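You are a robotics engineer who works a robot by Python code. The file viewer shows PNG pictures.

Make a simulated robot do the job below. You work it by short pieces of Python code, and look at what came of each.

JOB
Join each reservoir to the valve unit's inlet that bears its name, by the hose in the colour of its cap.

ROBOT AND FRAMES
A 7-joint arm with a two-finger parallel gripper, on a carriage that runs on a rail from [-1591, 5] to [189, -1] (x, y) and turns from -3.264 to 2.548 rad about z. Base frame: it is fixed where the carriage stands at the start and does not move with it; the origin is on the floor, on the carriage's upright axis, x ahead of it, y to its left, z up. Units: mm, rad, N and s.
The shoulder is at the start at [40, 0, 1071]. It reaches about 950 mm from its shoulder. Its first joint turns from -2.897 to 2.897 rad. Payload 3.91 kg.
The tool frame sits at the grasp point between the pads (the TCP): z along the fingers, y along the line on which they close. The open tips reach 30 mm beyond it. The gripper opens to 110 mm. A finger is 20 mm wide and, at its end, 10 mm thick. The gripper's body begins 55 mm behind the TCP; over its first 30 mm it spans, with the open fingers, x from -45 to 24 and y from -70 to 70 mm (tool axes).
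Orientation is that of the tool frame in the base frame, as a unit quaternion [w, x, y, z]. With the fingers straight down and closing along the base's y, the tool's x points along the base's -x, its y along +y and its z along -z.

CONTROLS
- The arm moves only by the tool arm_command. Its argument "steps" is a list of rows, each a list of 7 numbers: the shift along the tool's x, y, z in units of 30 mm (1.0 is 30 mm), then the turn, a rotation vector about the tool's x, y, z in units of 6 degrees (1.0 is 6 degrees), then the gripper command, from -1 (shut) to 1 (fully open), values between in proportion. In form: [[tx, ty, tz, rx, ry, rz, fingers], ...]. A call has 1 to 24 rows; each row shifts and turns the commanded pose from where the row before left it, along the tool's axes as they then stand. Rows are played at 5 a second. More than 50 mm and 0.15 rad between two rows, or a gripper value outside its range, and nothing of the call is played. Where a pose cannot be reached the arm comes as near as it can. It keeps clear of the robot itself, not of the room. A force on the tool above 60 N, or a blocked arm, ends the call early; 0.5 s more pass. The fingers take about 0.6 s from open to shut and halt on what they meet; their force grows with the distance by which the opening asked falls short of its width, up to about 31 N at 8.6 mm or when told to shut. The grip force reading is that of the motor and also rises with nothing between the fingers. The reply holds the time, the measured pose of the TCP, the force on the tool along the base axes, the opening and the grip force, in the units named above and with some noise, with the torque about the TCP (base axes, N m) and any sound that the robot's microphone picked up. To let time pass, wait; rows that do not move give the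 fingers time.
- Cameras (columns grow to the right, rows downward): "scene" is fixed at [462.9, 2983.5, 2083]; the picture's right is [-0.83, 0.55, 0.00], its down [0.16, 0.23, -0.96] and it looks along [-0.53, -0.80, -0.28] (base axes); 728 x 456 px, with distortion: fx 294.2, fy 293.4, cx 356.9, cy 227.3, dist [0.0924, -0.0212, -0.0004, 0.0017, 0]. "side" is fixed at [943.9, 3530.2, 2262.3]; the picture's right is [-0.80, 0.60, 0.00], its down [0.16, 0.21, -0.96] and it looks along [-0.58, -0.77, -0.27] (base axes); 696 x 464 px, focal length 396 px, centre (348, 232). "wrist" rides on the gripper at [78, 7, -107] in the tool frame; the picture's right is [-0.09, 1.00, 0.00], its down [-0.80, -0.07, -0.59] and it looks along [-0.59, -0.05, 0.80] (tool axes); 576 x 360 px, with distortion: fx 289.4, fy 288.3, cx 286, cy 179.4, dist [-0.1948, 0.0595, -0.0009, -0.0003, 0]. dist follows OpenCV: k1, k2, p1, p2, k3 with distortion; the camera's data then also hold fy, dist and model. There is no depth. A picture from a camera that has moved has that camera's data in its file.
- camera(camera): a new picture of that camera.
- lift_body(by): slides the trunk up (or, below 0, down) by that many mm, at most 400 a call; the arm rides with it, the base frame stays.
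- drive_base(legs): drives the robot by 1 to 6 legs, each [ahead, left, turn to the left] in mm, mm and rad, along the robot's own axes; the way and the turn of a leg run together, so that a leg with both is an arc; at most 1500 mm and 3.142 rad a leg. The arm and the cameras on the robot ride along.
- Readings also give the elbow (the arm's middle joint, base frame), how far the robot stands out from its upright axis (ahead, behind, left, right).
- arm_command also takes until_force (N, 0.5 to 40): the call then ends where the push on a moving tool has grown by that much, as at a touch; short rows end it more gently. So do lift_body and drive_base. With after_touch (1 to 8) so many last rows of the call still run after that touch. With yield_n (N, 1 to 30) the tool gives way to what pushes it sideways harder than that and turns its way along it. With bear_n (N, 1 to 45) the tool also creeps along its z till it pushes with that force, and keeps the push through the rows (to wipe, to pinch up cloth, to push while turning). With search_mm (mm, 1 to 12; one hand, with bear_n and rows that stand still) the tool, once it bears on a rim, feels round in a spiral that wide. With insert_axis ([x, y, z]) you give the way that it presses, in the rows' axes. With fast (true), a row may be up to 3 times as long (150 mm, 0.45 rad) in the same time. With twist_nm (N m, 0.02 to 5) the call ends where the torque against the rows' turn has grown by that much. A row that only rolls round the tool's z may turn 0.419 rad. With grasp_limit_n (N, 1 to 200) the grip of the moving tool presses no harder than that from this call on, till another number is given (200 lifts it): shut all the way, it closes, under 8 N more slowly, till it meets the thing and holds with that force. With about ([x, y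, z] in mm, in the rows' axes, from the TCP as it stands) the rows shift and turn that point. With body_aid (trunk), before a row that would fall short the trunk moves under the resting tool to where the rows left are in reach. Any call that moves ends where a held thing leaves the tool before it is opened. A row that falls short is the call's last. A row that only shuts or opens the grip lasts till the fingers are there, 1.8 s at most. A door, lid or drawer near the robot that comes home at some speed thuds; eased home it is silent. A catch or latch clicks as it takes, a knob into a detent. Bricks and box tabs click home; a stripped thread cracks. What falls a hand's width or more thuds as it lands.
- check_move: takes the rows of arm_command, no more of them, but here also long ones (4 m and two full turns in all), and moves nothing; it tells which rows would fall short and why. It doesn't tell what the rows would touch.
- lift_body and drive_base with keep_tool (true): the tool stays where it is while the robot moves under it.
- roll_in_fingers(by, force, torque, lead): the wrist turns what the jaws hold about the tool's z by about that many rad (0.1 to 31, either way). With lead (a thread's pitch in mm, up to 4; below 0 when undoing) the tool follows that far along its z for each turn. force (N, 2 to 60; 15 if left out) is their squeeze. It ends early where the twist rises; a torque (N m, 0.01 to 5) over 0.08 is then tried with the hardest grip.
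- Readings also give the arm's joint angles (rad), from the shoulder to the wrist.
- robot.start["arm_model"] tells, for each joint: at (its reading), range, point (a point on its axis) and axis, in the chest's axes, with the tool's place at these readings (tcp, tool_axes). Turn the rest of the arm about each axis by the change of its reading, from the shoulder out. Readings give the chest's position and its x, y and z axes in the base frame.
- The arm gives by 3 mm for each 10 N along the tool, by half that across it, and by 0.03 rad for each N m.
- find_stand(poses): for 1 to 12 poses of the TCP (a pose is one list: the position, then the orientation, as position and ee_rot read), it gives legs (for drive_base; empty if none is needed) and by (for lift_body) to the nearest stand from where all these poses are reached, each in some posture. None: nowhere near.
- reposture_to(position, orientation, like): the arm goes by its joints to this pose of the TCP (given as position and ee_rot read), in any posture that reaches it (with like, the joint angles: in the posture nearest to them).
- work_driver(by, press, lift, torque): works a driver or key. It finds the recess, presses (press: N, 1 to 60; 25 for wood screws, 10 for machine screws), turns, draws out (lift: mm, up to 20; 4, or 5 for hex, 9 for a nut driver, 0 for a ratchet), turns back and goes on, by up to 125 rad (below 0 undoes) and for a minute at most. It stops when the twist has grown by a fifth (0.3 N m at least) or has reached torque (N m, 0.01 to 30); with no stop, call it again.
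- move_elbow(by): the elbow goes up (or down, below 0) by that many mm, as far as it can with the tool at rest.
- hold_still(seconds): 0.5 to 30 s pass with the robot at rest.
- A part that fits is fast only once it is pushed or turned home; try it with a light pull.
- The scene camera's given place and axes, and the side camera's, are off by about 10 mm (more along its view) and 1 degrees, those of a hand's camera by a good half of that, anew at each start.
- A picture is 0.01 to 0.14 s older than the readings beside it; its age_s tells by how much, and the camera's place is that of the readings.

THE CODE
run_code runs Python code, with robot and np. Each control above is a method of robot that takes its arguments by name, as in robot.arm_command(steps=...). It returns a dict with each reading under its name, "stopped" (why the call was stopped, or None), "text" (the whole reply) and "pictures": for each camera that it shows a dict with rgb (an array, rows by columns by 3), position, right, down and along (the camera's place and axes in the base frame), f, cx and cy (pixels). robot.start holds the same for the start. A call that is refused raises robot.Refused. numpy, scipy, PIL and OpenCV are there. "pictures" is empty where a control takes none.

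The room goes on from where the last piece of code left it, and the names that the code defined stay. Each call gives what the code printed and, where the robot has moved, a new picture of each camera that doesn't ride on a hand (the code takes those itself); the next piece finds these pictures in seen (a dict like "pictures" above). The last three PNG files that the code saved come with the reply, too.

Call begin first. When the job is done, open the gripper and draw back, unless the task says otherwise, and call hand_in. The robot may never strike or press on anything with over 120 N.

Request:
begin()

```text
The code runs in /workdir/runs/start0.
clock: 0.0
position: [464.3, 26.1, 1238.4]
ee_rot: [0.0, 0.0, 1.0, -0.001]
wrist_force: [-0.1, 1.2, 0.0]
ft_torque: [-0.03, -0.01, 0.02]
grip_width: 109.9
grasp_force: 0.0
joint angles: [0.766, 0.105, 0.906, 1.621, -0.084, 1.456, 0.147]
elbow: [108.1, -19.2, 1448.4]
trunk travel left (down, up): [-516.0, 74.0]
robot x, y, heading: [-2.9, -2.0, -0.003]
stands out: [510.0, 1801.0, 222.0, 209.0]
chest position: [-0.5, 0.8, 1071.8]
chest axes: [[1.0, 0.0, 0.0], [0.0, 1.0, 0.0], [0.0, 0.0, 1.0]]
at 0 s; pictures: scene, side
```

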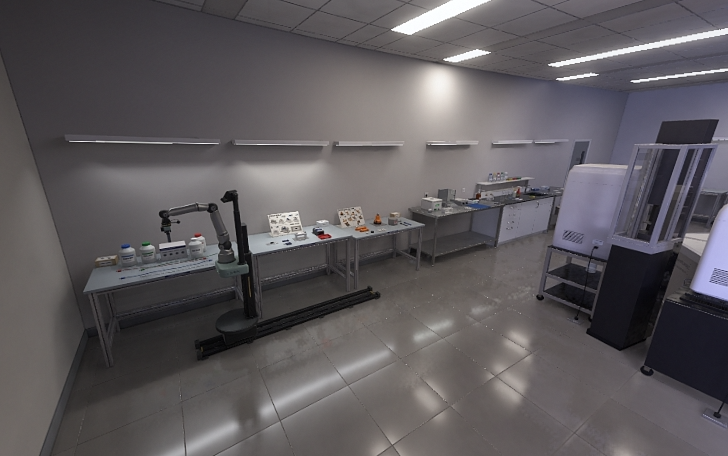

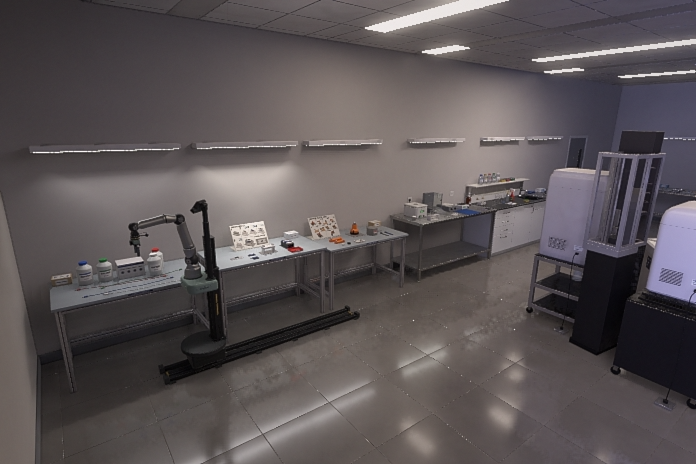

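```python
import numpy as np, cv2, json
from PIL import Image
print(robot.start.keys())
print(robot.start['arm_model'])
r = robot.camera(camera='wrist')
print(r['text'])
p = r['pictures']['wrist']
print({k:v for k,v in p.items() if k!='rgb'})
Image.fromarray(p['rgb']).resize((1152,720),Image.LANCZOS).save('w.png')
s=robot.start['pictures']
Image.fromarray(s['scene']['rgb'][180:340,60:300]).resize((1200,800),Image.LANCZOS).save('s1.png')
Image.fromarray(s['side']['rgb'][190:350,30:270]).resize((1200,800),Image.LANCZOS).save('s2.png')
```

```text
dict_keys(['stopped', 'text', 'clock', 'position', 'ee_rot', 'wrist_force', 'ft_torque', 'grip_width', 'grasp_force', 'joint angles', 'elbow', 'trunk travel left (down, up)', 'robot x, y, heading', 'stands out', 'chest position', 'chest axes', 'pictures', 'arm_model'])
{'at': [0.76637, 0.10542, 0.90495, 1.62159, -0.0836, 1.45508, 0.14608], 'range': [[-2.86234, 2.86234], [-1.46608, 2.05949], [-2.56563, 2.56563], [0.03491, 2.56563], [-2.86234, 2.86234], [-2.00713, 2.00713], [-3.00197, 3.00197]], 'point': [[40.0, 0.0, -160.0], [40.0, 0.0, 0.0], [48.6, -8.3, 113.4], [106.1, -22.4, 375.4], [224.1, -8.3, 399.6], [464.7, 27.0, 371.3], [464.7, 26.9, 301.3]], 'axis': [[0.0, 0.0, -1.0], [0.6935, 0.7204, 0.0], [0.0758, -0.073, 0.9945], [-0.135, 0.9874, 0.0827], [0.9828, 0.144, -0.1153], [-0.145, 0.9894, -0.0002], [0.0003, -0.0002, -1.0]], 'slides': [False, False, False, False, False, False, False], 'tcp': [464.8, 26.9, 166.3], 'tool_axes': [[-1.0, 0.0006, -0.0003], [0.0006, 1.0, -0.0002], [0.0003, -0.0002, -1.0]]}
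taken
{'position': array([ 387.5,   32.8, 1343.8]), 'right': array([8.680e-02, 9.963e-01, 6.000e-04]), 'down': array([ 0.8011, -0.0701,  0.5944]), 'along': array([ 0.5923, -0.0511, -0.8041]), 'f': 289.4, 'cx': 286.0, 'cy': 179.4, 'fy': 288.3, 'dist': array([-0.1948,  0.0595, -0.0009, -0.0003,  0.    ]), 'model': 'radial', 'age_s': 0.039}
at 0 s; pictures: w.png, s1.png, s2.png
```

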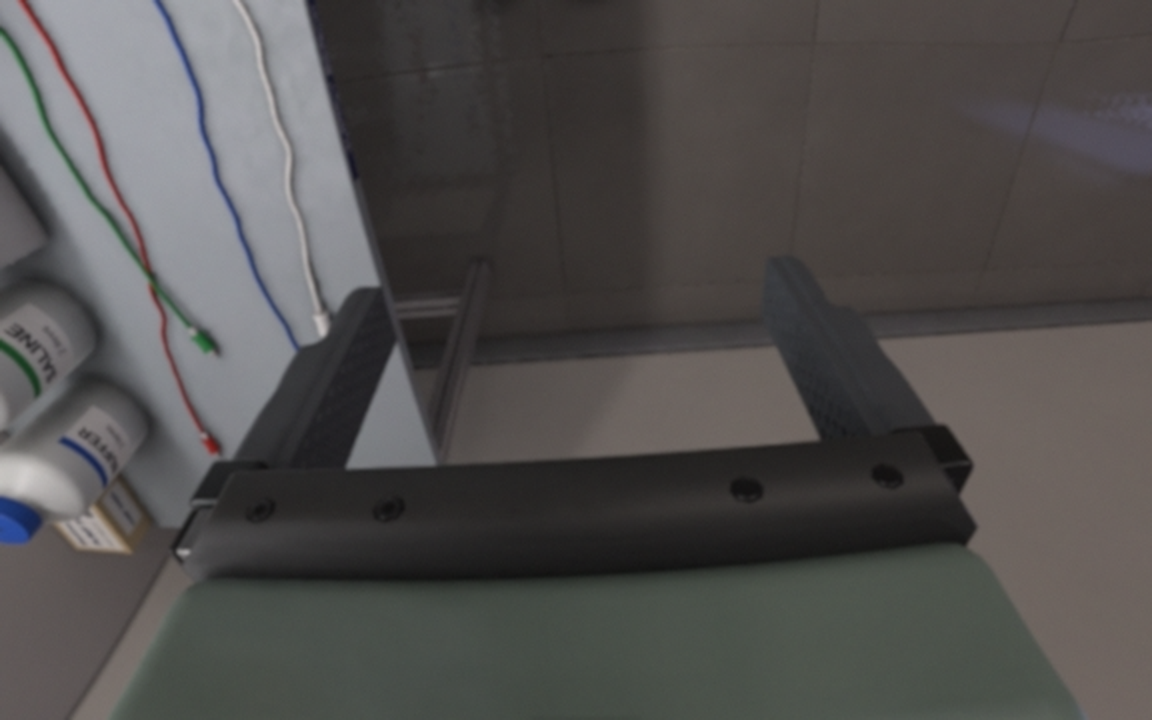

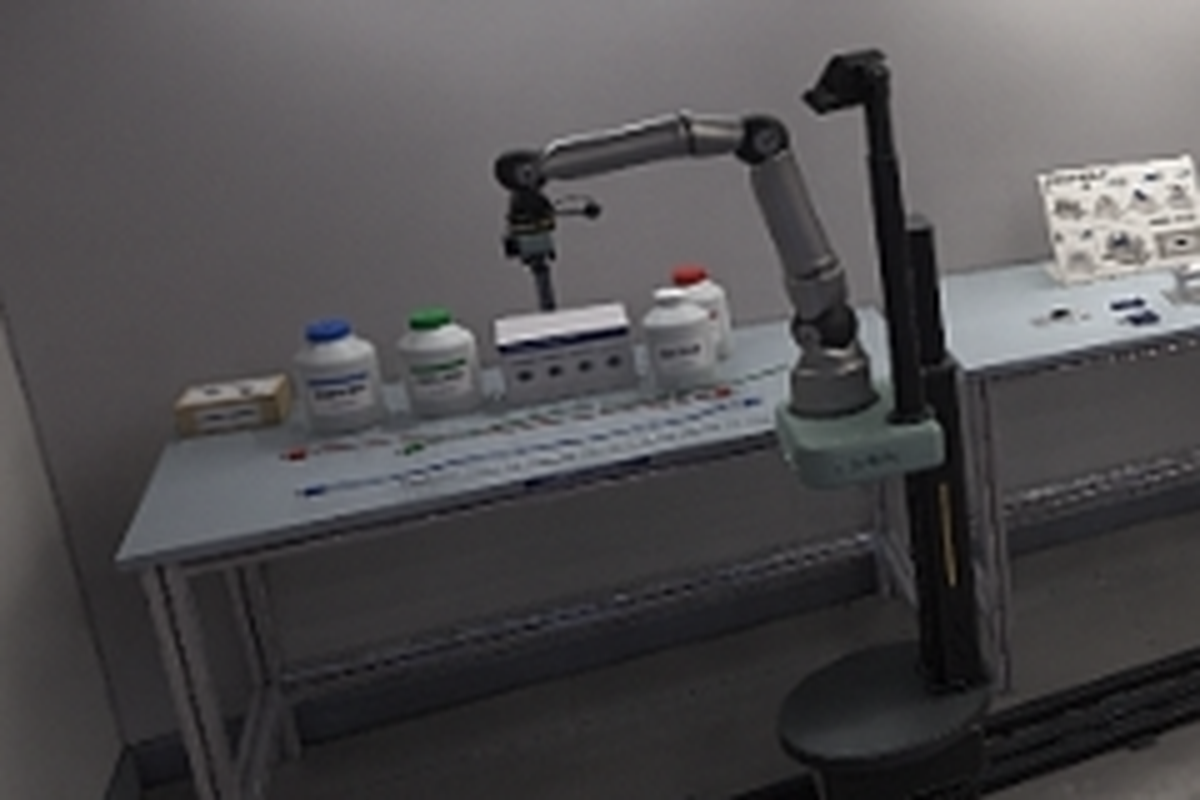

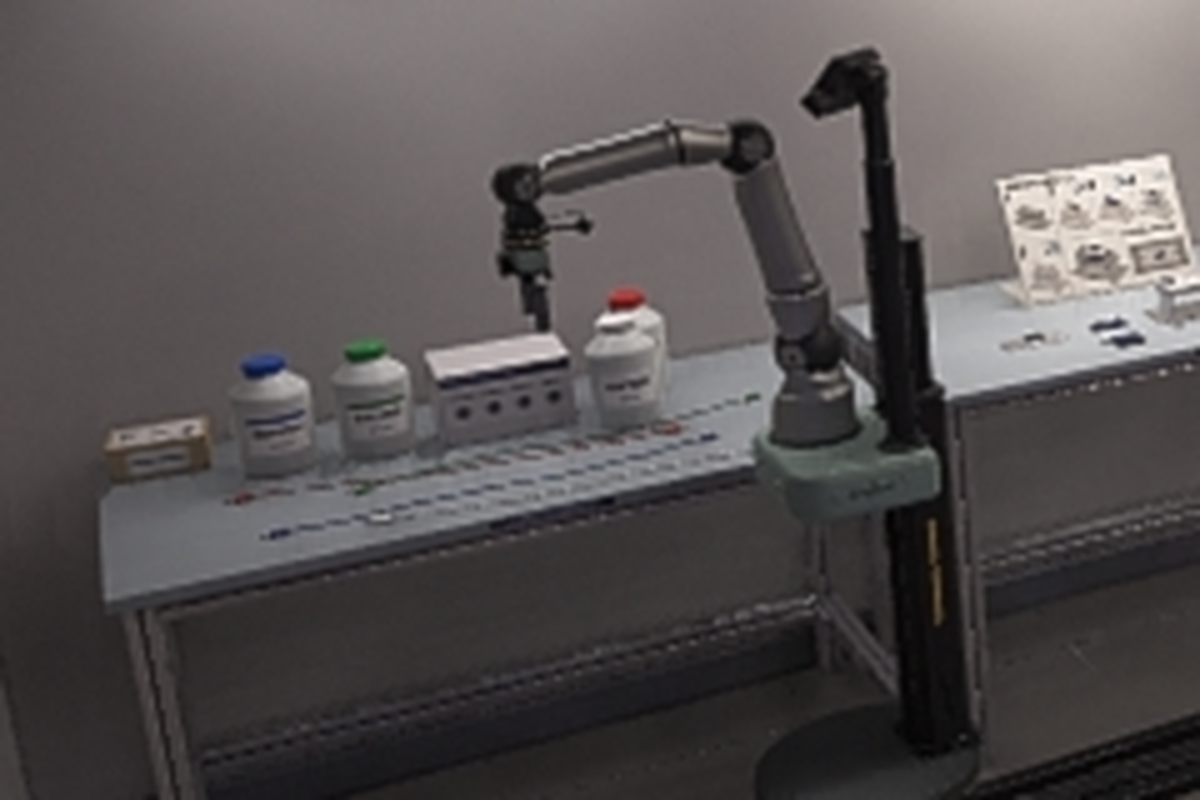

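```python
from scipy.spatial.transform import Rotation as Rot
import pickle, time
def q2R(q): return Rot.from_quat([q[1],q[2],q[3],q[0]]).as_matrix()
def R2q(R):
    q=Rot.from_matrix(R).as_quat(); return [float(q[3]),float(q[0]),float(q[1]),float(q[2])]
def Kd(p):
    K=np.array([[p['f'],0,p['cx']],[0,p.get('fy',p['f']),p['cy']],[0,0,1.]])
    return K,np.array(p.get('dist',np.zeros(5)),float)
def Rc(p):
    M=np.array([p['right'],p['down'],p['along']],float).T
    u,s,vt=np.linalg.svd(M); return u@vt
def ray(p,u,v):
    K,d=Kd(p)
    x=cv2.undistortPointsIter(np.array([[[u,v]]],float),K,d,None,None,(3,100,1e-9))[0,0]
    r=Rc(p)@np.array([x[0],x[1],1.]); return np.array(p['position'],float),r/np.linalg.norm(r)
def proj(p,P):
    K,d=Kd(p); P=np.atleast_2d(np.array(P,float))
    X=(P-np.array(p['position']))@Rc(p)
    return cv2.projectPoints(X,np.zeros(3),np.zeros(3),K,d)[0][:,0]
def onz(p,u,v,z):
    o,r=ray(p,u,v); return o+r*(z-o[2])/r[2]
def onplane(p,u,v,P0,n):
    o,r=ray(p,u,v); n=np.array(n,float); return o+r*((np.array(P0)-o)@n)/(r@n)
def tri(obs):
    A=np.zeros((3,3));b=np.zeros(3)
    for p,u,v in obs:
        o,r=ray(p,u,v);M=np.eye(3)-np.outer(r,r);A+=M;b+=M@o
    X=np.linalg.solve(A,b)
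    return X,[np.round(proj(p,X)[0]-[u,v],1) for p,u,v in obs]
np.set_printoptions(precision=3,suppress=True,linewidth=150)
w0=p
sc=s['scene'];sd=s['side']
def S1(x,y): return (sc,60+x/5-.4,180+y/5-.4)
def S2(x,y): return (sd,30+x/5-.4,190+y/5-.4)
def W(p,x,y,k=2): return (p,(x+.5)/k-.5,(y+.5)/k-.5)
print('blue cap',tri([S1(327,328),S2(262,362),W(w0,5,520)]))
print('red plug',tri([S1(295,455),S2(240,497),W(w0,212,443)]))
print('green plug',tri([S1(412,447),S2(362,490),W(w0,204,342)]))
print('white plug',tri([S2(380,517),W(w0,322,322)]))
print('tcp',proj(sc,robot.start['position']),proj(sd,robot.start['position']), S1(548,305)[1:],S2(540,322)[1:])
for z in (800,850,900):
    print(z,onz(*S1(118,557),z),onz(*S1(168,440),z),onz(*S1(885,310),z),onz(*W(w0,310,0),z),onz(*W(w0,436,460),z))
```

```text
blue cap (array([ 813.51 , -663.682, 1032.335]), [array([-2.7,  2.9]), array([ 3.7, -0.2]), array([-13.3,  11.5])])
red plug (array([ 883.764, -518.988,  838.315]), [array([-2.5,  2.5]), array([ 4. , -0.7]), array([-4. ,  7.2])])
green plug (array([ 708.607, -430.735,  843.379]), [array([-2.4,  2.3]), array([ 3.4, -1.4]), array([-3.1,  5.2])])
white plug (array([ 712.662, -281.281,  824.221]), [array([1.8, 0.8]), array([-1.5,  6.9])])
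tcp [[165.882 240.699]] [[139.009 252.232]] (169.2, 240.6) (137.6, 254.0)
800 [1089.459 -330.491  800.   ] [1087.599 -919.808  800.   ] [-269.262 -966.935  800.   ] [ 381.727 -194.411  800.   ] [ 943.153 -202.72   800.   ]
850 [1065.041 -201.34   850.   ] [1063.254 -767.692  850.   ] [-240.728 -812.982  850.   ] [ 382.257 -173.52   850.   ] [ 892.063 -181.065  850.   ]
900 [1040.624  -72.19   900.   ] [1038.909 -615.575  900.   ] [-212.195 -659.029  900.   ] [ 382.788 -152.629  900.   ] [ 840.973 -159.41   900.   ]
at 0 s; pictures: none, as the robot has not moved
```

```python
from scipy.spatial.transform import Slerp
st={'last':robot.start,'grip':1.0}
def upd(r):
    st['last']=r; return r
def pose():
    r=st['last']; return np.array(r['position'],float), q2R(r['ee_rot'])
def brief(r):
    print('pos',np.array(r['position']),'F',np.array(r['wrist_force']),'T',np.array(r['ft_torque']),'w',r['grip_width'],'gf',r['grasp_force'],'stop',r['stopped'])
    for l in r['text'].split('\n'):
        if any(k in l.lower() for k in ('sound','click','thud','short','heard','crack','sank','felt','mean')): print('   >',l)
def rows_between(p0,R0,p1,R1,g,step=40.,astep=0.13,nmin=1):
    d=np.linalg.norm(p1-p0); rv=Rot.from_matrix(R0.T@R1).as_rotvec(); a=np.linalg.norm(rv)
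    n=int(max(nmin,np.ceil(d/step-1e-9),np.ceil(a/astep-1e-9)))
    rows=[];R=R0.copy()
    for i in range(n):
        t=R.T@((p1-p0)/n)/30.; w=rv/n/np.radians(6)
        rows.append([*map(float,t),*map(float,w),float(g)])
        R=R@Rot.from_rotvec(rv/n).as_matrix()
    return rows
def plan(wps,g=None,step=40.,astep=0.13):
    g=st['grip'] if g is None else g
    p0,R0=pose(); rows=[]
    for p1,R1 in wps:
        p1=p0 if p1 is None else np.array(p1,float); R1=R0 if R1 is None else R1
        rows+=rows_between(p0,R0,p1,R1,g,step,astep); p0,R0=p1,R1
    return rows
def check(wps):
    rows=plan(wps,step=300,astep=0.8)
    r=robot.check_move(steps=rows); print(r['text']); return r
def path(wps,g=None,step=40.,astep=0.13,quiet=False,**kw):
    if g is not None: st['grip']=g
    rows=plan(wps,g,step,astep)
    for i in range(0,len(rows),24):
        r=upd(robot.arm_command(steps=rows[i:i+24],**kw))
        if r['stopped']: break
    if not quiet or r['stopped']: brief(r)
    return r
def move(p=None,R=None,**kw): return path([(p,R)],**kw)
def Rxz(x,z):
    z=np.array(z,float);z/=np.linalg.norm(z);x=np.array(x,float);x=x-(x@z)*z;x/=np.linalg.norm(x)
    return np.array([x,np.cross(z,x),z]).T
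def Rdown(yaw_deg,tilt_deg=0):
    # yaw: direction of tool x (camera side); tilt>0: fingers point away from the camera side
    a=np.radians(yaw_deg);t=np.radians(tilt_deg);h=np.array([np.cos(a),np.sin(a),0])
    z=-h*np.sin(t)+np.array([0,0,-np.cos(t)]); x=h*np.cos(t)+np.array([0,0,-np.sin(t)])
    return Rxz(x,z)
pics={}
def snap(name,k=2,show=True):
    r=robot.camera(camera='wrist'); p=r['pictures']['wrist']
    p['tcp'],p['R']=pose(); pics[name]=p
    if show: Image.fromarray(p['rgb']).resize((576*k,360*k),Image.BICUBIC).save(name+'.png')
    return p
print(r.keys())
check([([450,-330,1330],Rdown(90,-10))])
```

```text
dict_keys(['stopped', 'text', 'taken', 'pictures'])
every row is in reach
at 0 s; pictures: scene, side
```

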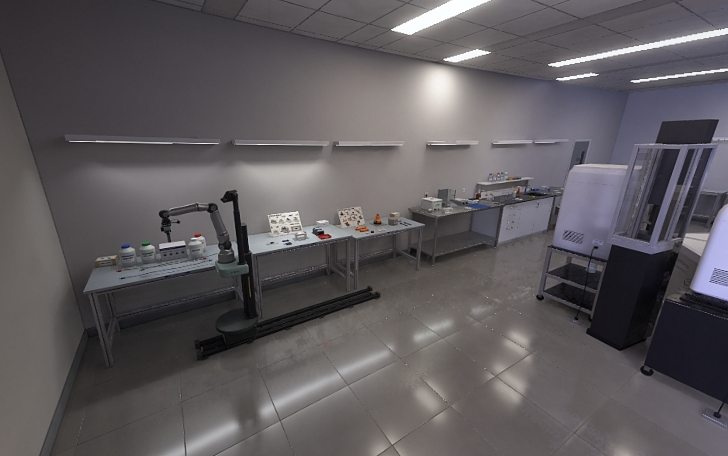

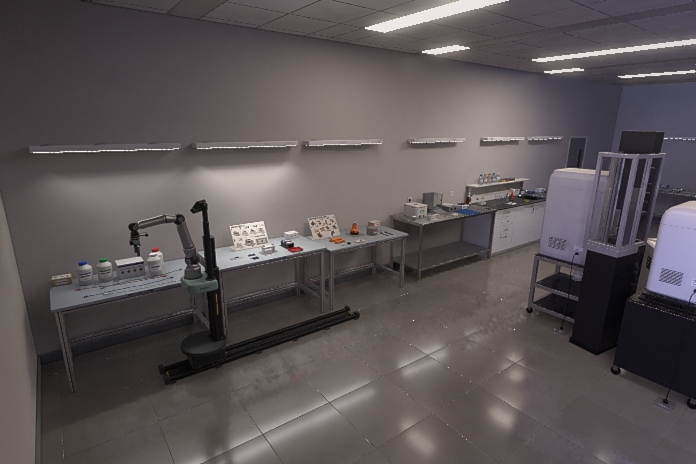

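```python
r=move([450,-300,1300],Rdown(90,0))
print(r['text'])
snap('o1')
```

```text
pos [ 450.9 -297.9 1298.6] F [0.3 0.5 0.7] T [ 0.02 -0.01 -0.04] w 109.9 gf 0.1 stop None
clock: 3.1
position: [450.9, -297.9, 1298.6]
ee_rot: [-0.001, 0.708, 0.707, 0.002]
wrist_force: [0.3, 0.5, 0.7]
ft_torque: [0.02, -0.01, -0.04]
grip_width: 109.9
grasp_force: 0.1
joint angles: [0.96, 0.347, 0.496, 1.124, -0.159, 1.707, 1.059]
elbow: [146.2, -121.7, 1416.6]
joints allow a turn about the tool's z of: [2.094, -4.538]
trunk travel left (down, up): [-516.0, 74.0]
robot x, y, heading: [-2.9, -2.0, -0.003]
stands out: [521.0, 1801.0, 223.0, 351.0]
chest position: [-0.5, 1.0, 1072.2]
chest axes: [[1.0, 0.0, 0.0], [0.0, 1.0, -0.0002], [0.0, 0.0002, 1.0]]
at 3 s; pictures: scene, side, o1.png
```

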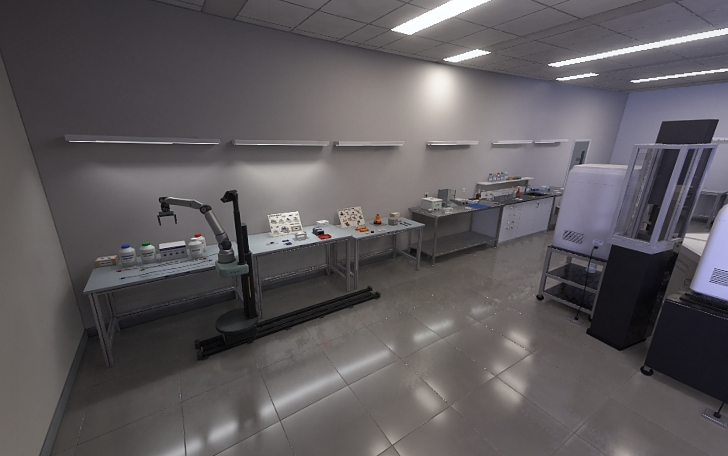

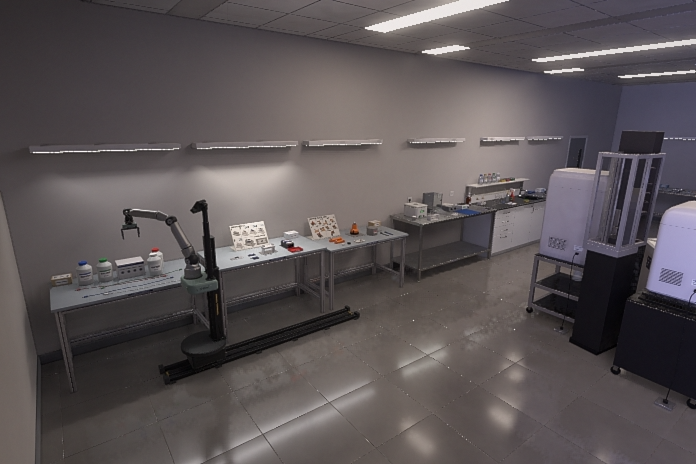

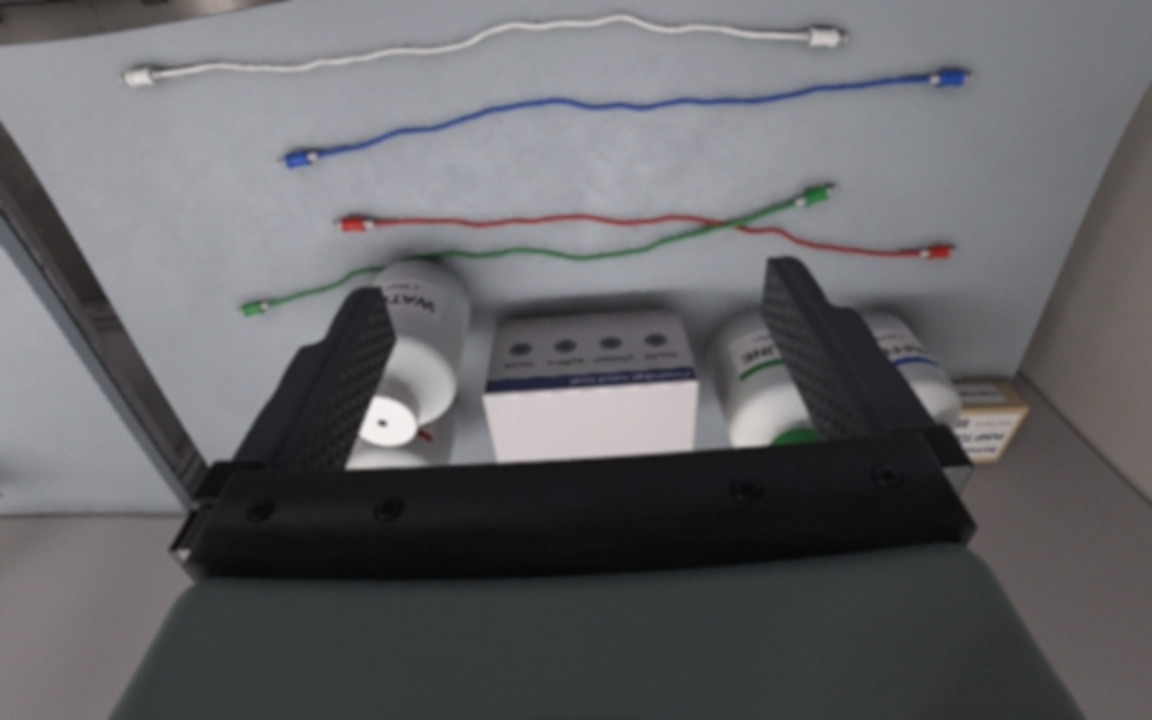

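```python
r=move([450,-520,1300],Rdown(90,0))
snap('o2')
r=move([450,-420,1150],Rdown(90,20))
snap('o3')
r=move([450,-420,1000],Rdown(90,40))
snap('o4')
```

```text
pos [ 450.6 -445.8 1297.5] F [ 0.7 -0.9 -0.5] T [ 0.03 -0.03  0.  ] w 109.9 gf 0.2 stop None
   > out of reach, approached as far as the arm can: row 5 (row 5: joint 6 at its end (1 is at the shoulder); short by 38.0 mm and 0.0 rad)
pos [ 449.3 -418.5 1152.3] F [-0.6  0.4  0. ] T [ 0.   -0.06  0.  ] w 109.9 gf 0.0 stop None
pos [ 451.8 -422.5  996.3] F [-0.1 -0.2  0.2] T [-0.01 -0.04  0.02] w 109.9 gf 0.0 stop None
at 8 s; pictures: scene, side, o2.png, o3.png, o4.png
```

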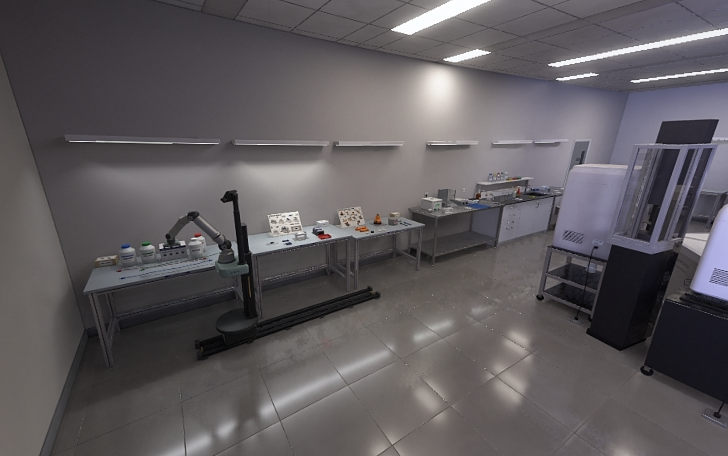

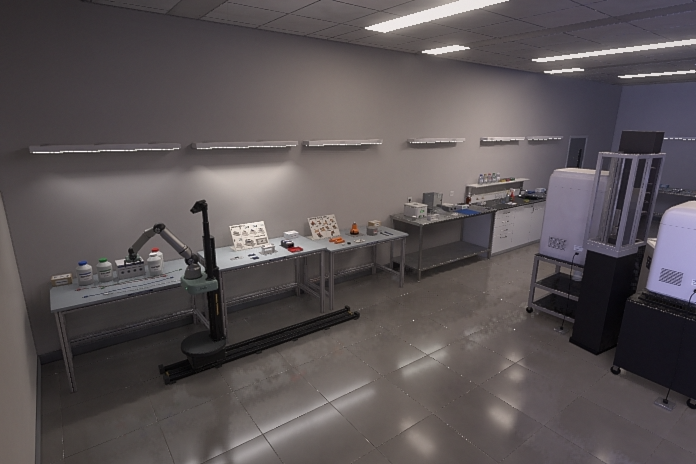

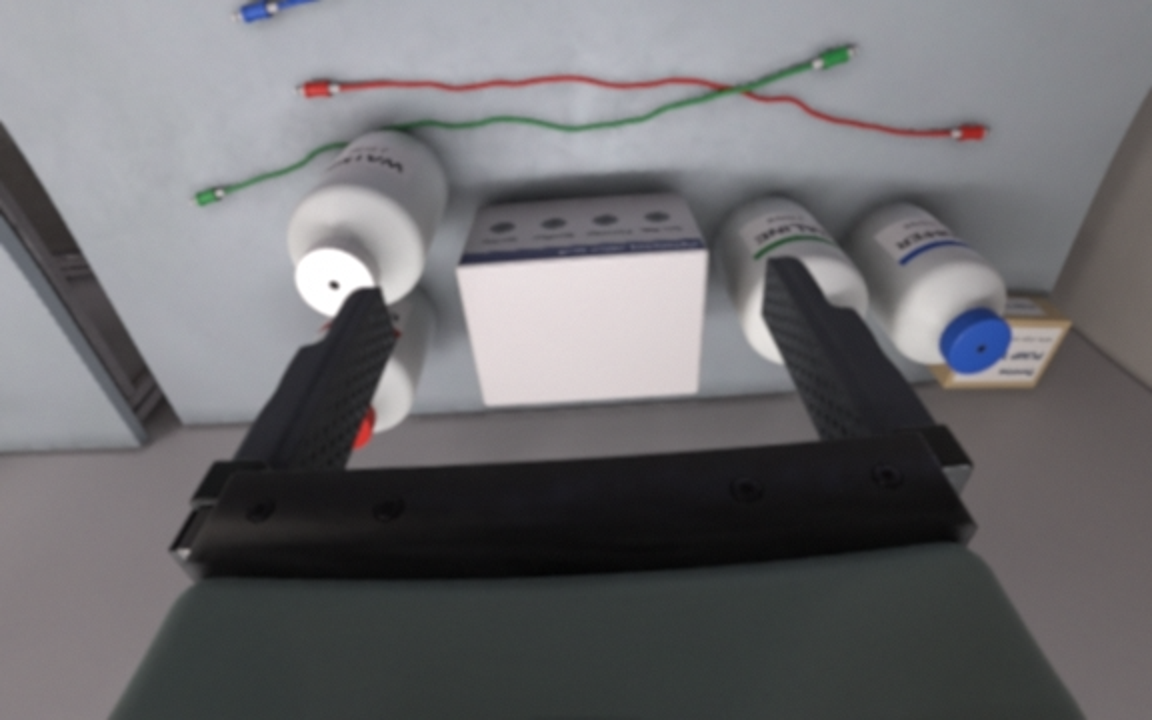

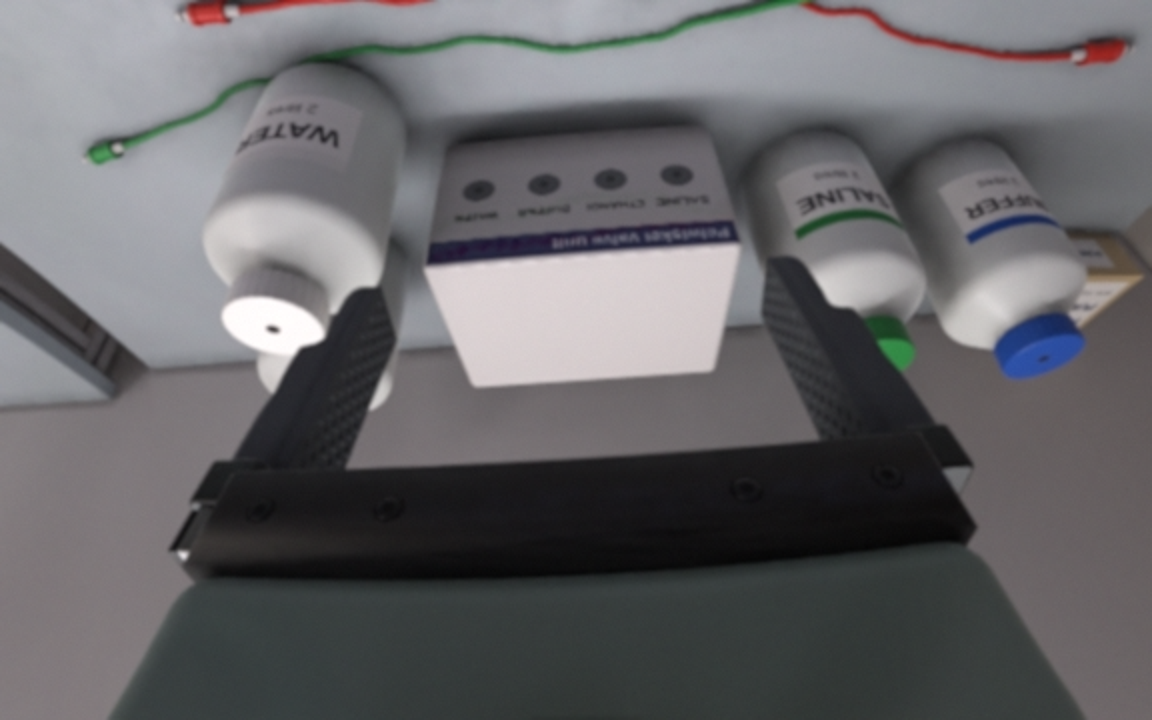

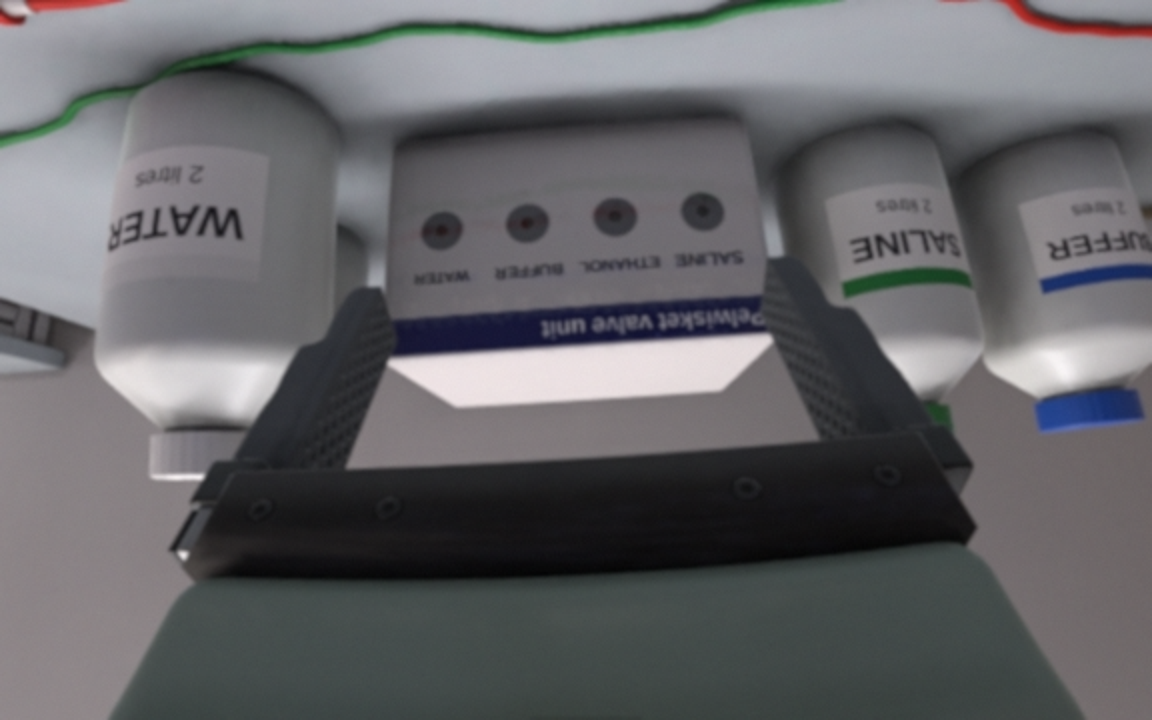

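```python
P=pics
obs={
'iW':[('o1',520,349),('o2',502,228),('o3',479,190),('o4',441,230)],
'iB':[('o1',566,346),('o2',553,223),('o3',543,184),('o4',527,223)],
'iE':[('o1',611,343),('o2',605,219),('o3',610,179),('o4',615,216)],
'iS':[('o1',655,340),('o2',657,216),('o3',677,175),('o4',703,211)],
'capW':[('o1',382,423),('o2',334,285),('o3',273,328)],
'capB':[('o2',981,349),('o3',1043,358)],
'red-':[('o1',352,224),('o2',317,89),('o3',207,14)],
'red+':[('o1',938,252),('o2',971,132),('o3',1105,51)],
'green-':[('o1',252,308),('o2',206,197),('o3',100,154)],
'green+':[('o1',817,194),('o2',836,56)],
'blue-':[('o1',296,159),('o2',254,12)],
'boxFL':[('o1',484,392),('o2',459,266),('o3',425,266)],
'boxFR':[('o1',699,379),('o2',707,249),('o3',741,241)],
'boxBL':[('o2',485,405),('o3',474,386),('o4',458,407)],
'boxBR':[('o2',697,392),('o3',714,371),('o4',723,390)],
}
for k,v in obs.items():
    X,e=tri([W(P[n],x,y) for n,x,y in v]); print(k,X,e)
for n,x,y in [('o1',138,76),('o1',824,37),('o1',951,77)]:
    print(onz(*W(P[n],x,y),845))
```

```text
iW [ 368.335 -596.74   869.504] [array([1.1, 1.1]), array([ 0.8, -0.7]), array([-2.2, -0. ]), array([-0.6, -0.7])]
iB [ 419.767 -595.397  871.426] [array([0.5, 0.9]), array([ 0.9, -0.6]), array([-1.5, -0.2]), array([-0.6, -0.4])]
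iE [ 470.788 -595.329  871.909] [array([0.6, 0.9]), array([ 0.8, -0.6]), array([-1.6, -0.5]), array([-0.3, -0.2])]
iS [ 521.339 -595.313  872.707] [array([1., 1.]), array([ 0.6, -0.7]), array([-2. , -0.6]), array([-0.3, -0. ])]
capW [ 245.747 -574.874 1005.754] [array([0.8, 0.7]), array([0.6, 0.3]), array([-2., -1.])]
capB [ 812.285 -683.071 1009.962] [array([ 0.7, -0.3]), array([-0.9,  0.2])]
red- [ 184.056 -453.34   793.825] [array([0.6, 0.4]), array([0.1, 0.6]), array([-1.4, -1.5])]
red+ [ 874.85  -534.598  817.559] [array([0.5, 1.3]), array([ 0.9, -1.3]), array([-2.3, -0.3])]
green- [  14.564 -547.467  800.248] [array([0.1, 0.7]), array([0.2, 0.1]), array([-0.7, -1.1])]
green+ [ 718.904 -463.781  787.922] [array([0.2, 0. ]), array([-0.2, -0. ])]
blue- [ 139.333 -367.986  792.225] [array([ 0.1, -0. ]), array([-0.1,  0. ])]
boxFL [ 333.885 -600.68   939.209] [array([0.9, 1.4]), array([ 0.1, -0.3]), array([-1.6, -1.6])]
boxFR [ 557.311 -599.808  942.561] [array([0.3, 1.1]), array([ 0.8, -0.8]), array([-1.5, -0.9])]
boxBL [ 334.269 -760.47   948.232] [array([ 1.6, -0.2]), array([-0.9,  0.6]), array([-1. , -0.3])]
boxBR [ 554.68  -760.9    949.411] [array([ 1.1, -0.2]), array([-1.4,  0.1]), array([0.2, 0. ])]
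[  27.953 -248.277  845.   ]
[ 684.518 -286.047  845.   ]
[ 820.347 -323.427  845.   ]
at 8 s; pictures: none, as the robot has not moved
```

```python
for n,x,y in [('o1',138,76),('o1',824,37),('o1',951,77)]:
    print(onz(*W(P[n],x,y),798))
r=move([445,-500,930],Rdown(90,45)); snap('o5')
r=move([445,-400,1000],Rdown(90,20),quiet=True)
r=move([700,-330,900],Rdown(90,-15)); snap('o6')
r=move([705,-320,850],Rdown(90,-15)); snap('o7')
```

```text
[  -8.084 -250.589  798.   ]
[ 703.526 -291.526  798.   ]
[ 850.742 -332.04   798.   ]
pos [ 444.3 -499.9  929.3] F [-0.1  0.1  0.1] T [ 0.04 -0.01  0.04] w 109.9 gf 0.1 stop None
pos [ 676.5 -339.   907.3] F [0.4 1.3 0.1] T [-0.02 -0.01  0.04] w 109.9 gf 0.0 stop None
   > out of reach, approached as far as the arm can: row 8 (row 8: the arm is stretched; short by 27.0 mm and 0.052 rad)
pos [ 680.  -334.5  896.6] F [-0.1  0.   0.2] T [-0.01  0.02  0.06] w 109.9 gf 0.0 stop None
   > out of reach, approached as far as the arm can: row 1 (row 1: the arm is stretched; short by 23.0 mm and 0.017 rad)
at 13 s; pictures: scene, side, o5.png, o6.png, o7.png
```

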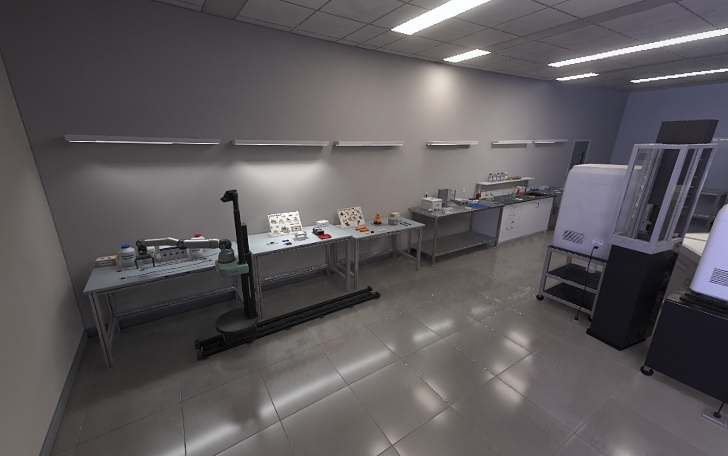

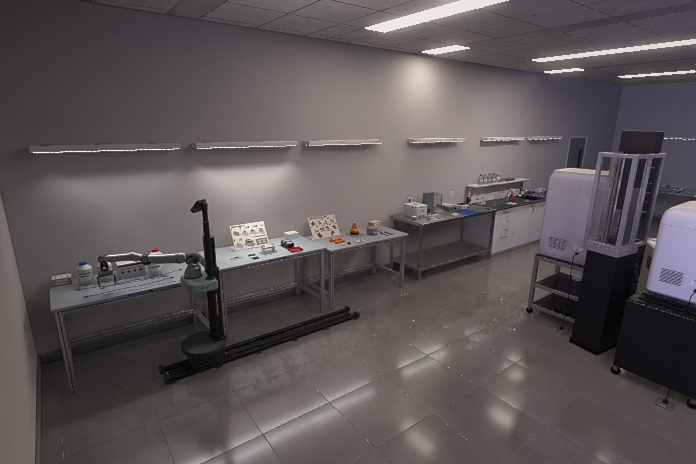

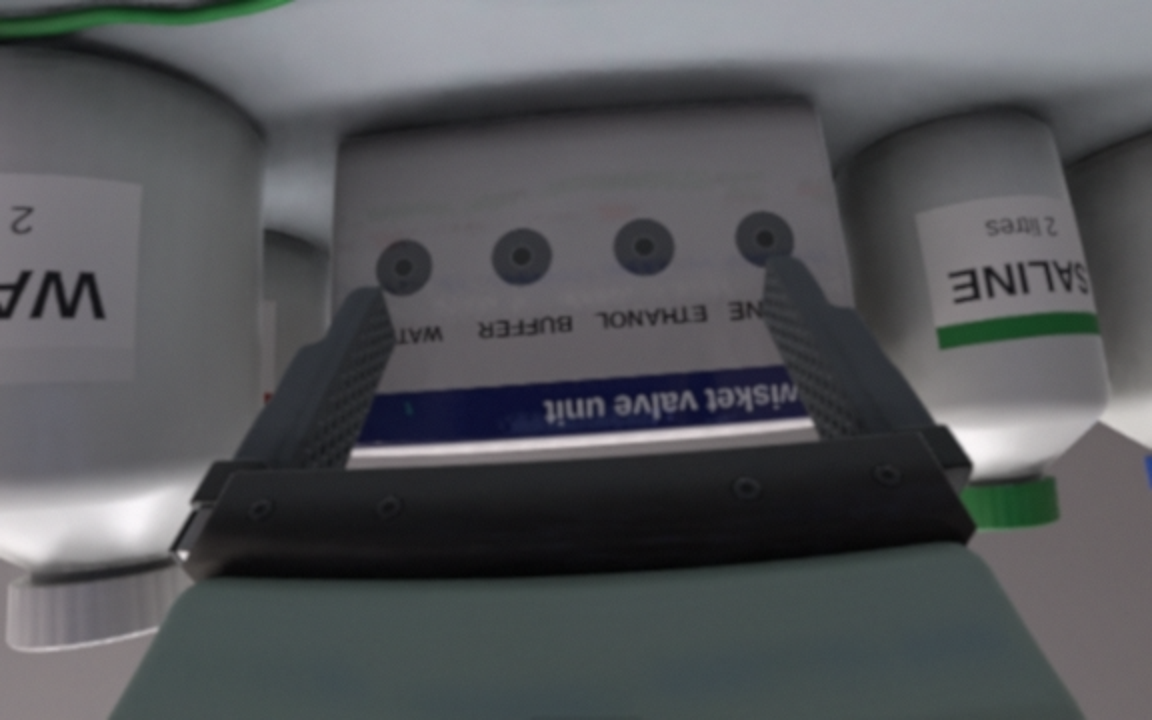

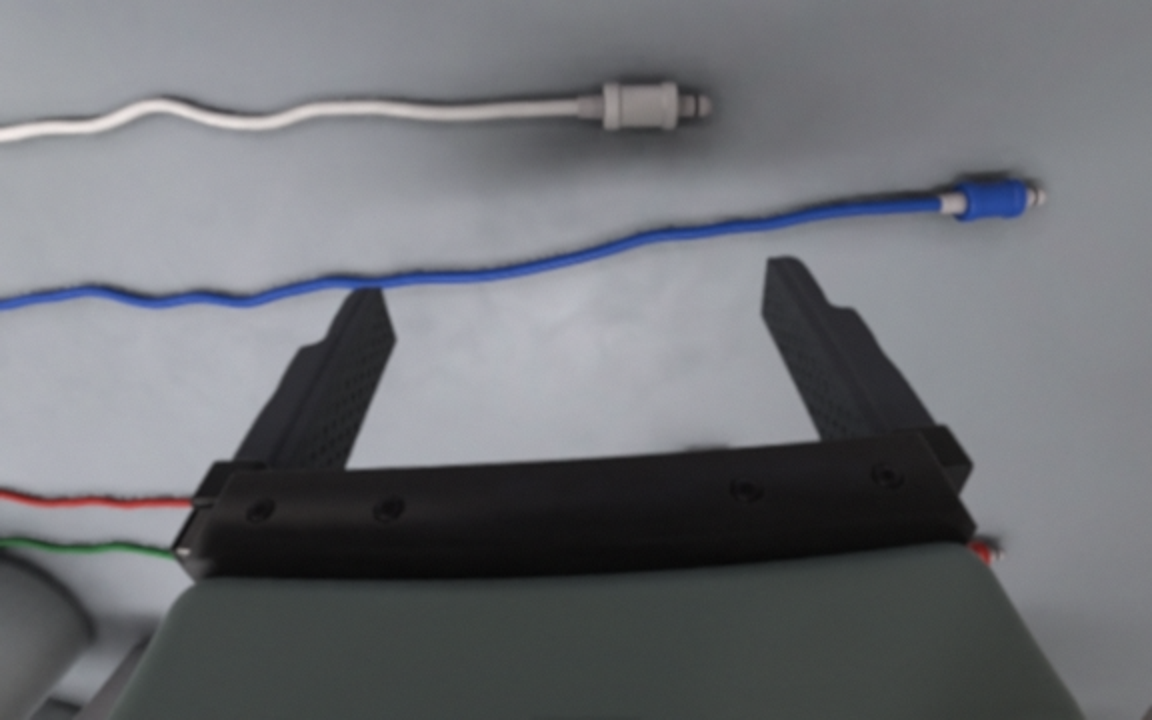

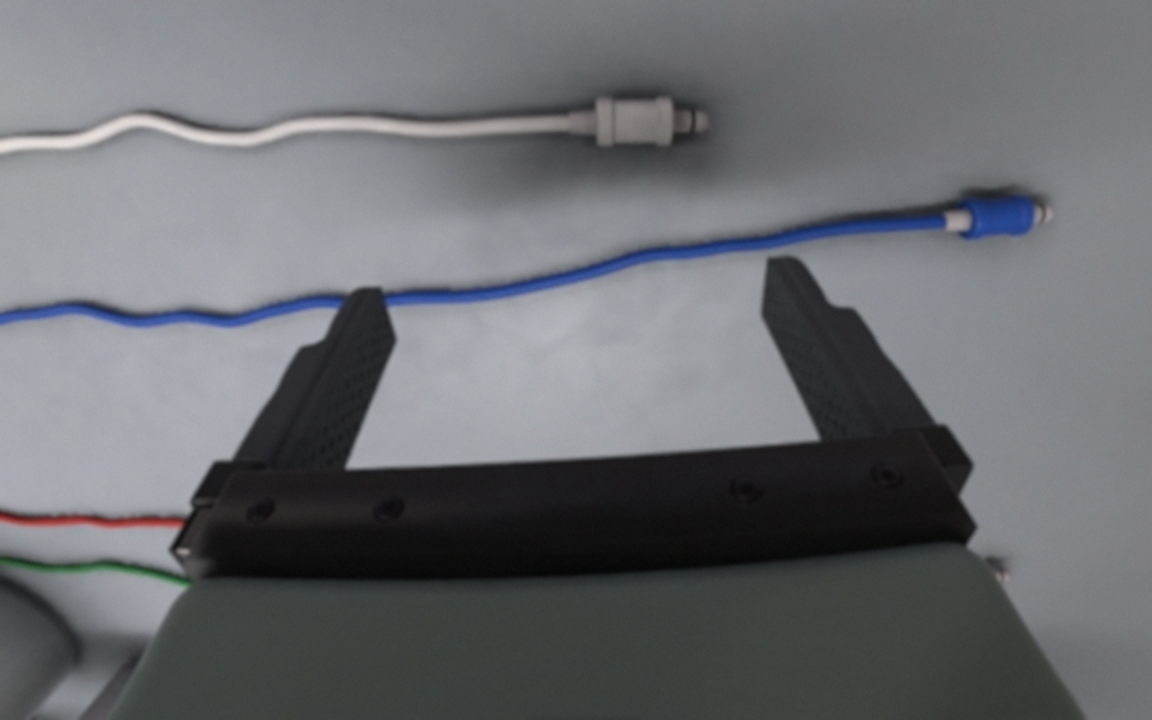

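```python
def crop(p,u,v,w=60,h=40,k=10,name='c.png',gain=1.0):
    im=p['rgb'] if isinstance(p,dict) else p
    u0=int(max(0,round(u-w)));v0=int(max(0,round(v-h)))
    c=im[v0:v0+2*h,u0:u0+2*w].astype(float)*gain
    c=cv2.resize(np.clip(c,0,255).astype(np.uint8),None,fx=k,fy=k,interpolation=cv2.INTER_CUBIC)
    if name: Image.fromarray(c).save(name)
    return c,(u0,v0)
crop(P['o7'],322,61,50,28,10,'c.png',1.4)
AM=robot.start['arm_model']
def fk(q):
    T=np.eye(4);pts=[];axs=[]
    for i in range(7):
        a=np.array(AM['axis'][i]);a=a/np.linalg.norm(a);p_=np.array(AM['point'][i])
        pts.append(T[:3,:3]@p_+T[:3,3]);axs.append(T[:3,:3]@a)
        R=Rot.from_rotvec(a*(q[i]-AM['at'][i])).as_matrix()
        M=np.eye(4);M[:3,:3]=R;M[:3,3]=p_-R@p_;T=T@M
    return T[:3,:3]@np.array(AM['tcp'])+T[:3,3],T[:3,:3]@np.array(AM['tool_axes']).T,np.array(pts),np.array(axs)
L=st['last'];print(fk(L['joint angles'])[0]+L['chest position'],L['position'],L['joint angles'],L['elbow'])
r=move([560,-330,1100],Rdown(90,0))
r=upd(robot.drive_base(legs=[[180,0,0]]));print(r['text'])
```

```text
[ 678.825 -334.161  896.311] [680.0, -334.5, 896.6] [0.552, 1.452, 0.209, 0.188, -0.026, 1.614, 1.056] [368.3, -189.7, 1085.3]
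pos [ 557.6 -330.  1102.3] F [ 0.  -0.1  0. ] T [ 0.02  0.   -0.01] w 109.9 gf 0.2 stop None
clock: 16.5
position: [735.9, -332.0, 1101.9]
ee_rot: [0.0, 0.709, 0.706, 0.0]
wrist_force: [0.0, 0.0, 0.2]
ft_torque: [0.01, 0.01, 0.0]
grip_width: 109.9
grasp_force: 0.0
joint angles: [0.656, 0.637, 0.154, 1.189, -0.094, 1.321, 1.063]
elbow: [422.3, -151.5, 1358.2]
trunk travel left (down, up): [-521.0, 69.0]
robot x, y, heading: [179.6, 1.9, -0.003]
stands out: [628.0, 1979.0, 222.0, 383.0]
chest position: [178.8, -2.1, 1075.6]
chest axes: [[1.0, -0.0016, -0.0002], [0.0016, 1.0, 0.0001], [0.0002, -0.0001, 1.0]]
at 17 s; pictures: scene, side, c.png
```

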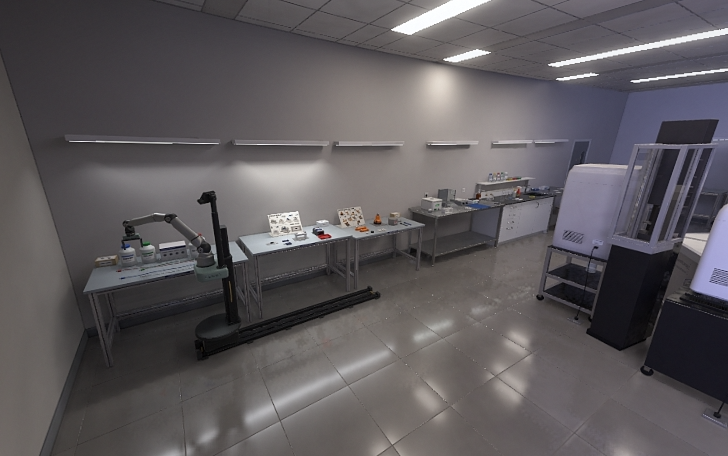

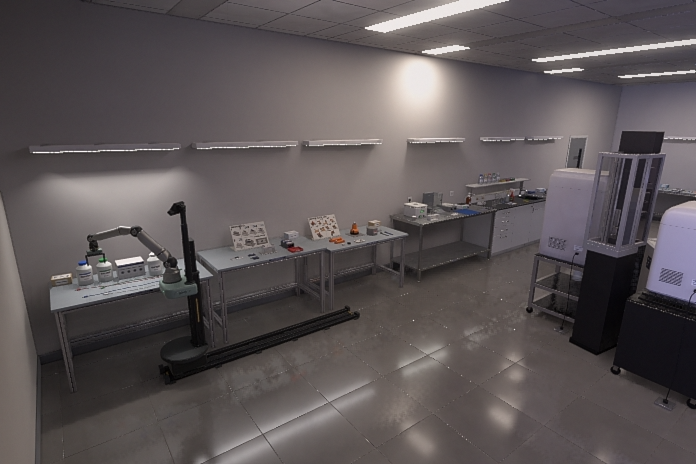

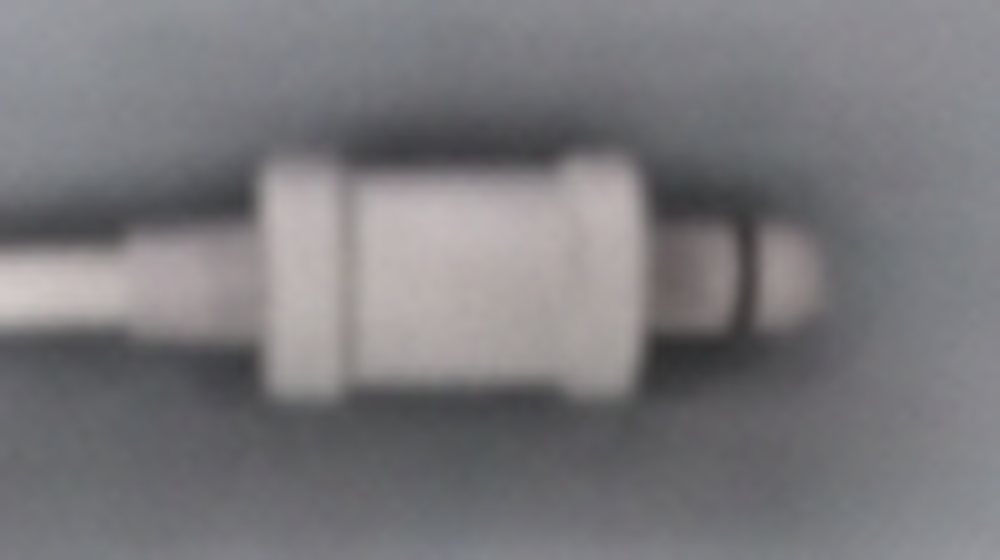

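```python
def ok(wps,verbose=True):
    rows=plan(wps,step=200,astep=0.6)
    r=robot.check_move(steps=rows); good='every row is in reach' in r['text']
    if verbose and not good: print('CHECK:',r['text'])
    return good
def safe(wps,**kw):
    if not ok(wps): raise RuntimeError('not in reach')
    r=path(wps,**kw)
    if r['stopped']: raise RuntimeError('stopped '+str(r['stopped']))
    return r
def J():
    L=st['last'];print('q',L['joint angles'],'elbow',L['elbow'],'chest',L['chest position'])
r=safe([([600,-400,1150],Rdown(10,-10)),([640,-520,1150],Rdown(-40,-45))]);J()
snap('o8')
r=safe([([690,-630,1100],Rdown(-50,-60))]);J()
snap('o9')
r=safe([([780,-640,1070],Rdown(-45,-70))]);J()
snap('o10')
```

```text
pos [ 641.6 -519.9 1150.8] F [-0.1  0.2  1. ] T [ 0.01 -0.01 -0.01] w 109.9 gf 0.0 stop None
q [0.808, 0.412, -0.173, 1.592, 0.604, 0.438, 2.443] elbow [339.6, -141.6, 1407.5] chest [179.2, -1.9, 1075.8]
pos [ 689.5 -630.2 1099.5] F [-0.7  0.4  0. ] T [ 0.   -0.02  0.  ] w 109.9 gf 0.0 stop None
q [0.997, 0.709, 0.084, 1.363, 0.813, 0.038, 2.25] elbow [372.8, -233.2, 1341.9] chest [179.1, -1.7, 1075.8]
pos [ 780.  -641.5 1070.1] F [-0.2  0.2  0.2] T [0.02 0.01 0.02] w 109.9 gf 0.0 stop None
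q [1.112, 0.963, 0.471, 1.152, 0.559, -0.178, 2.215] elbow [382.6, -293.8, 1264.6] chest [179.0, -1.9, 1075.9]
at 23 s; pictures: scene, side, o8.png, o9.png, o10.png
```

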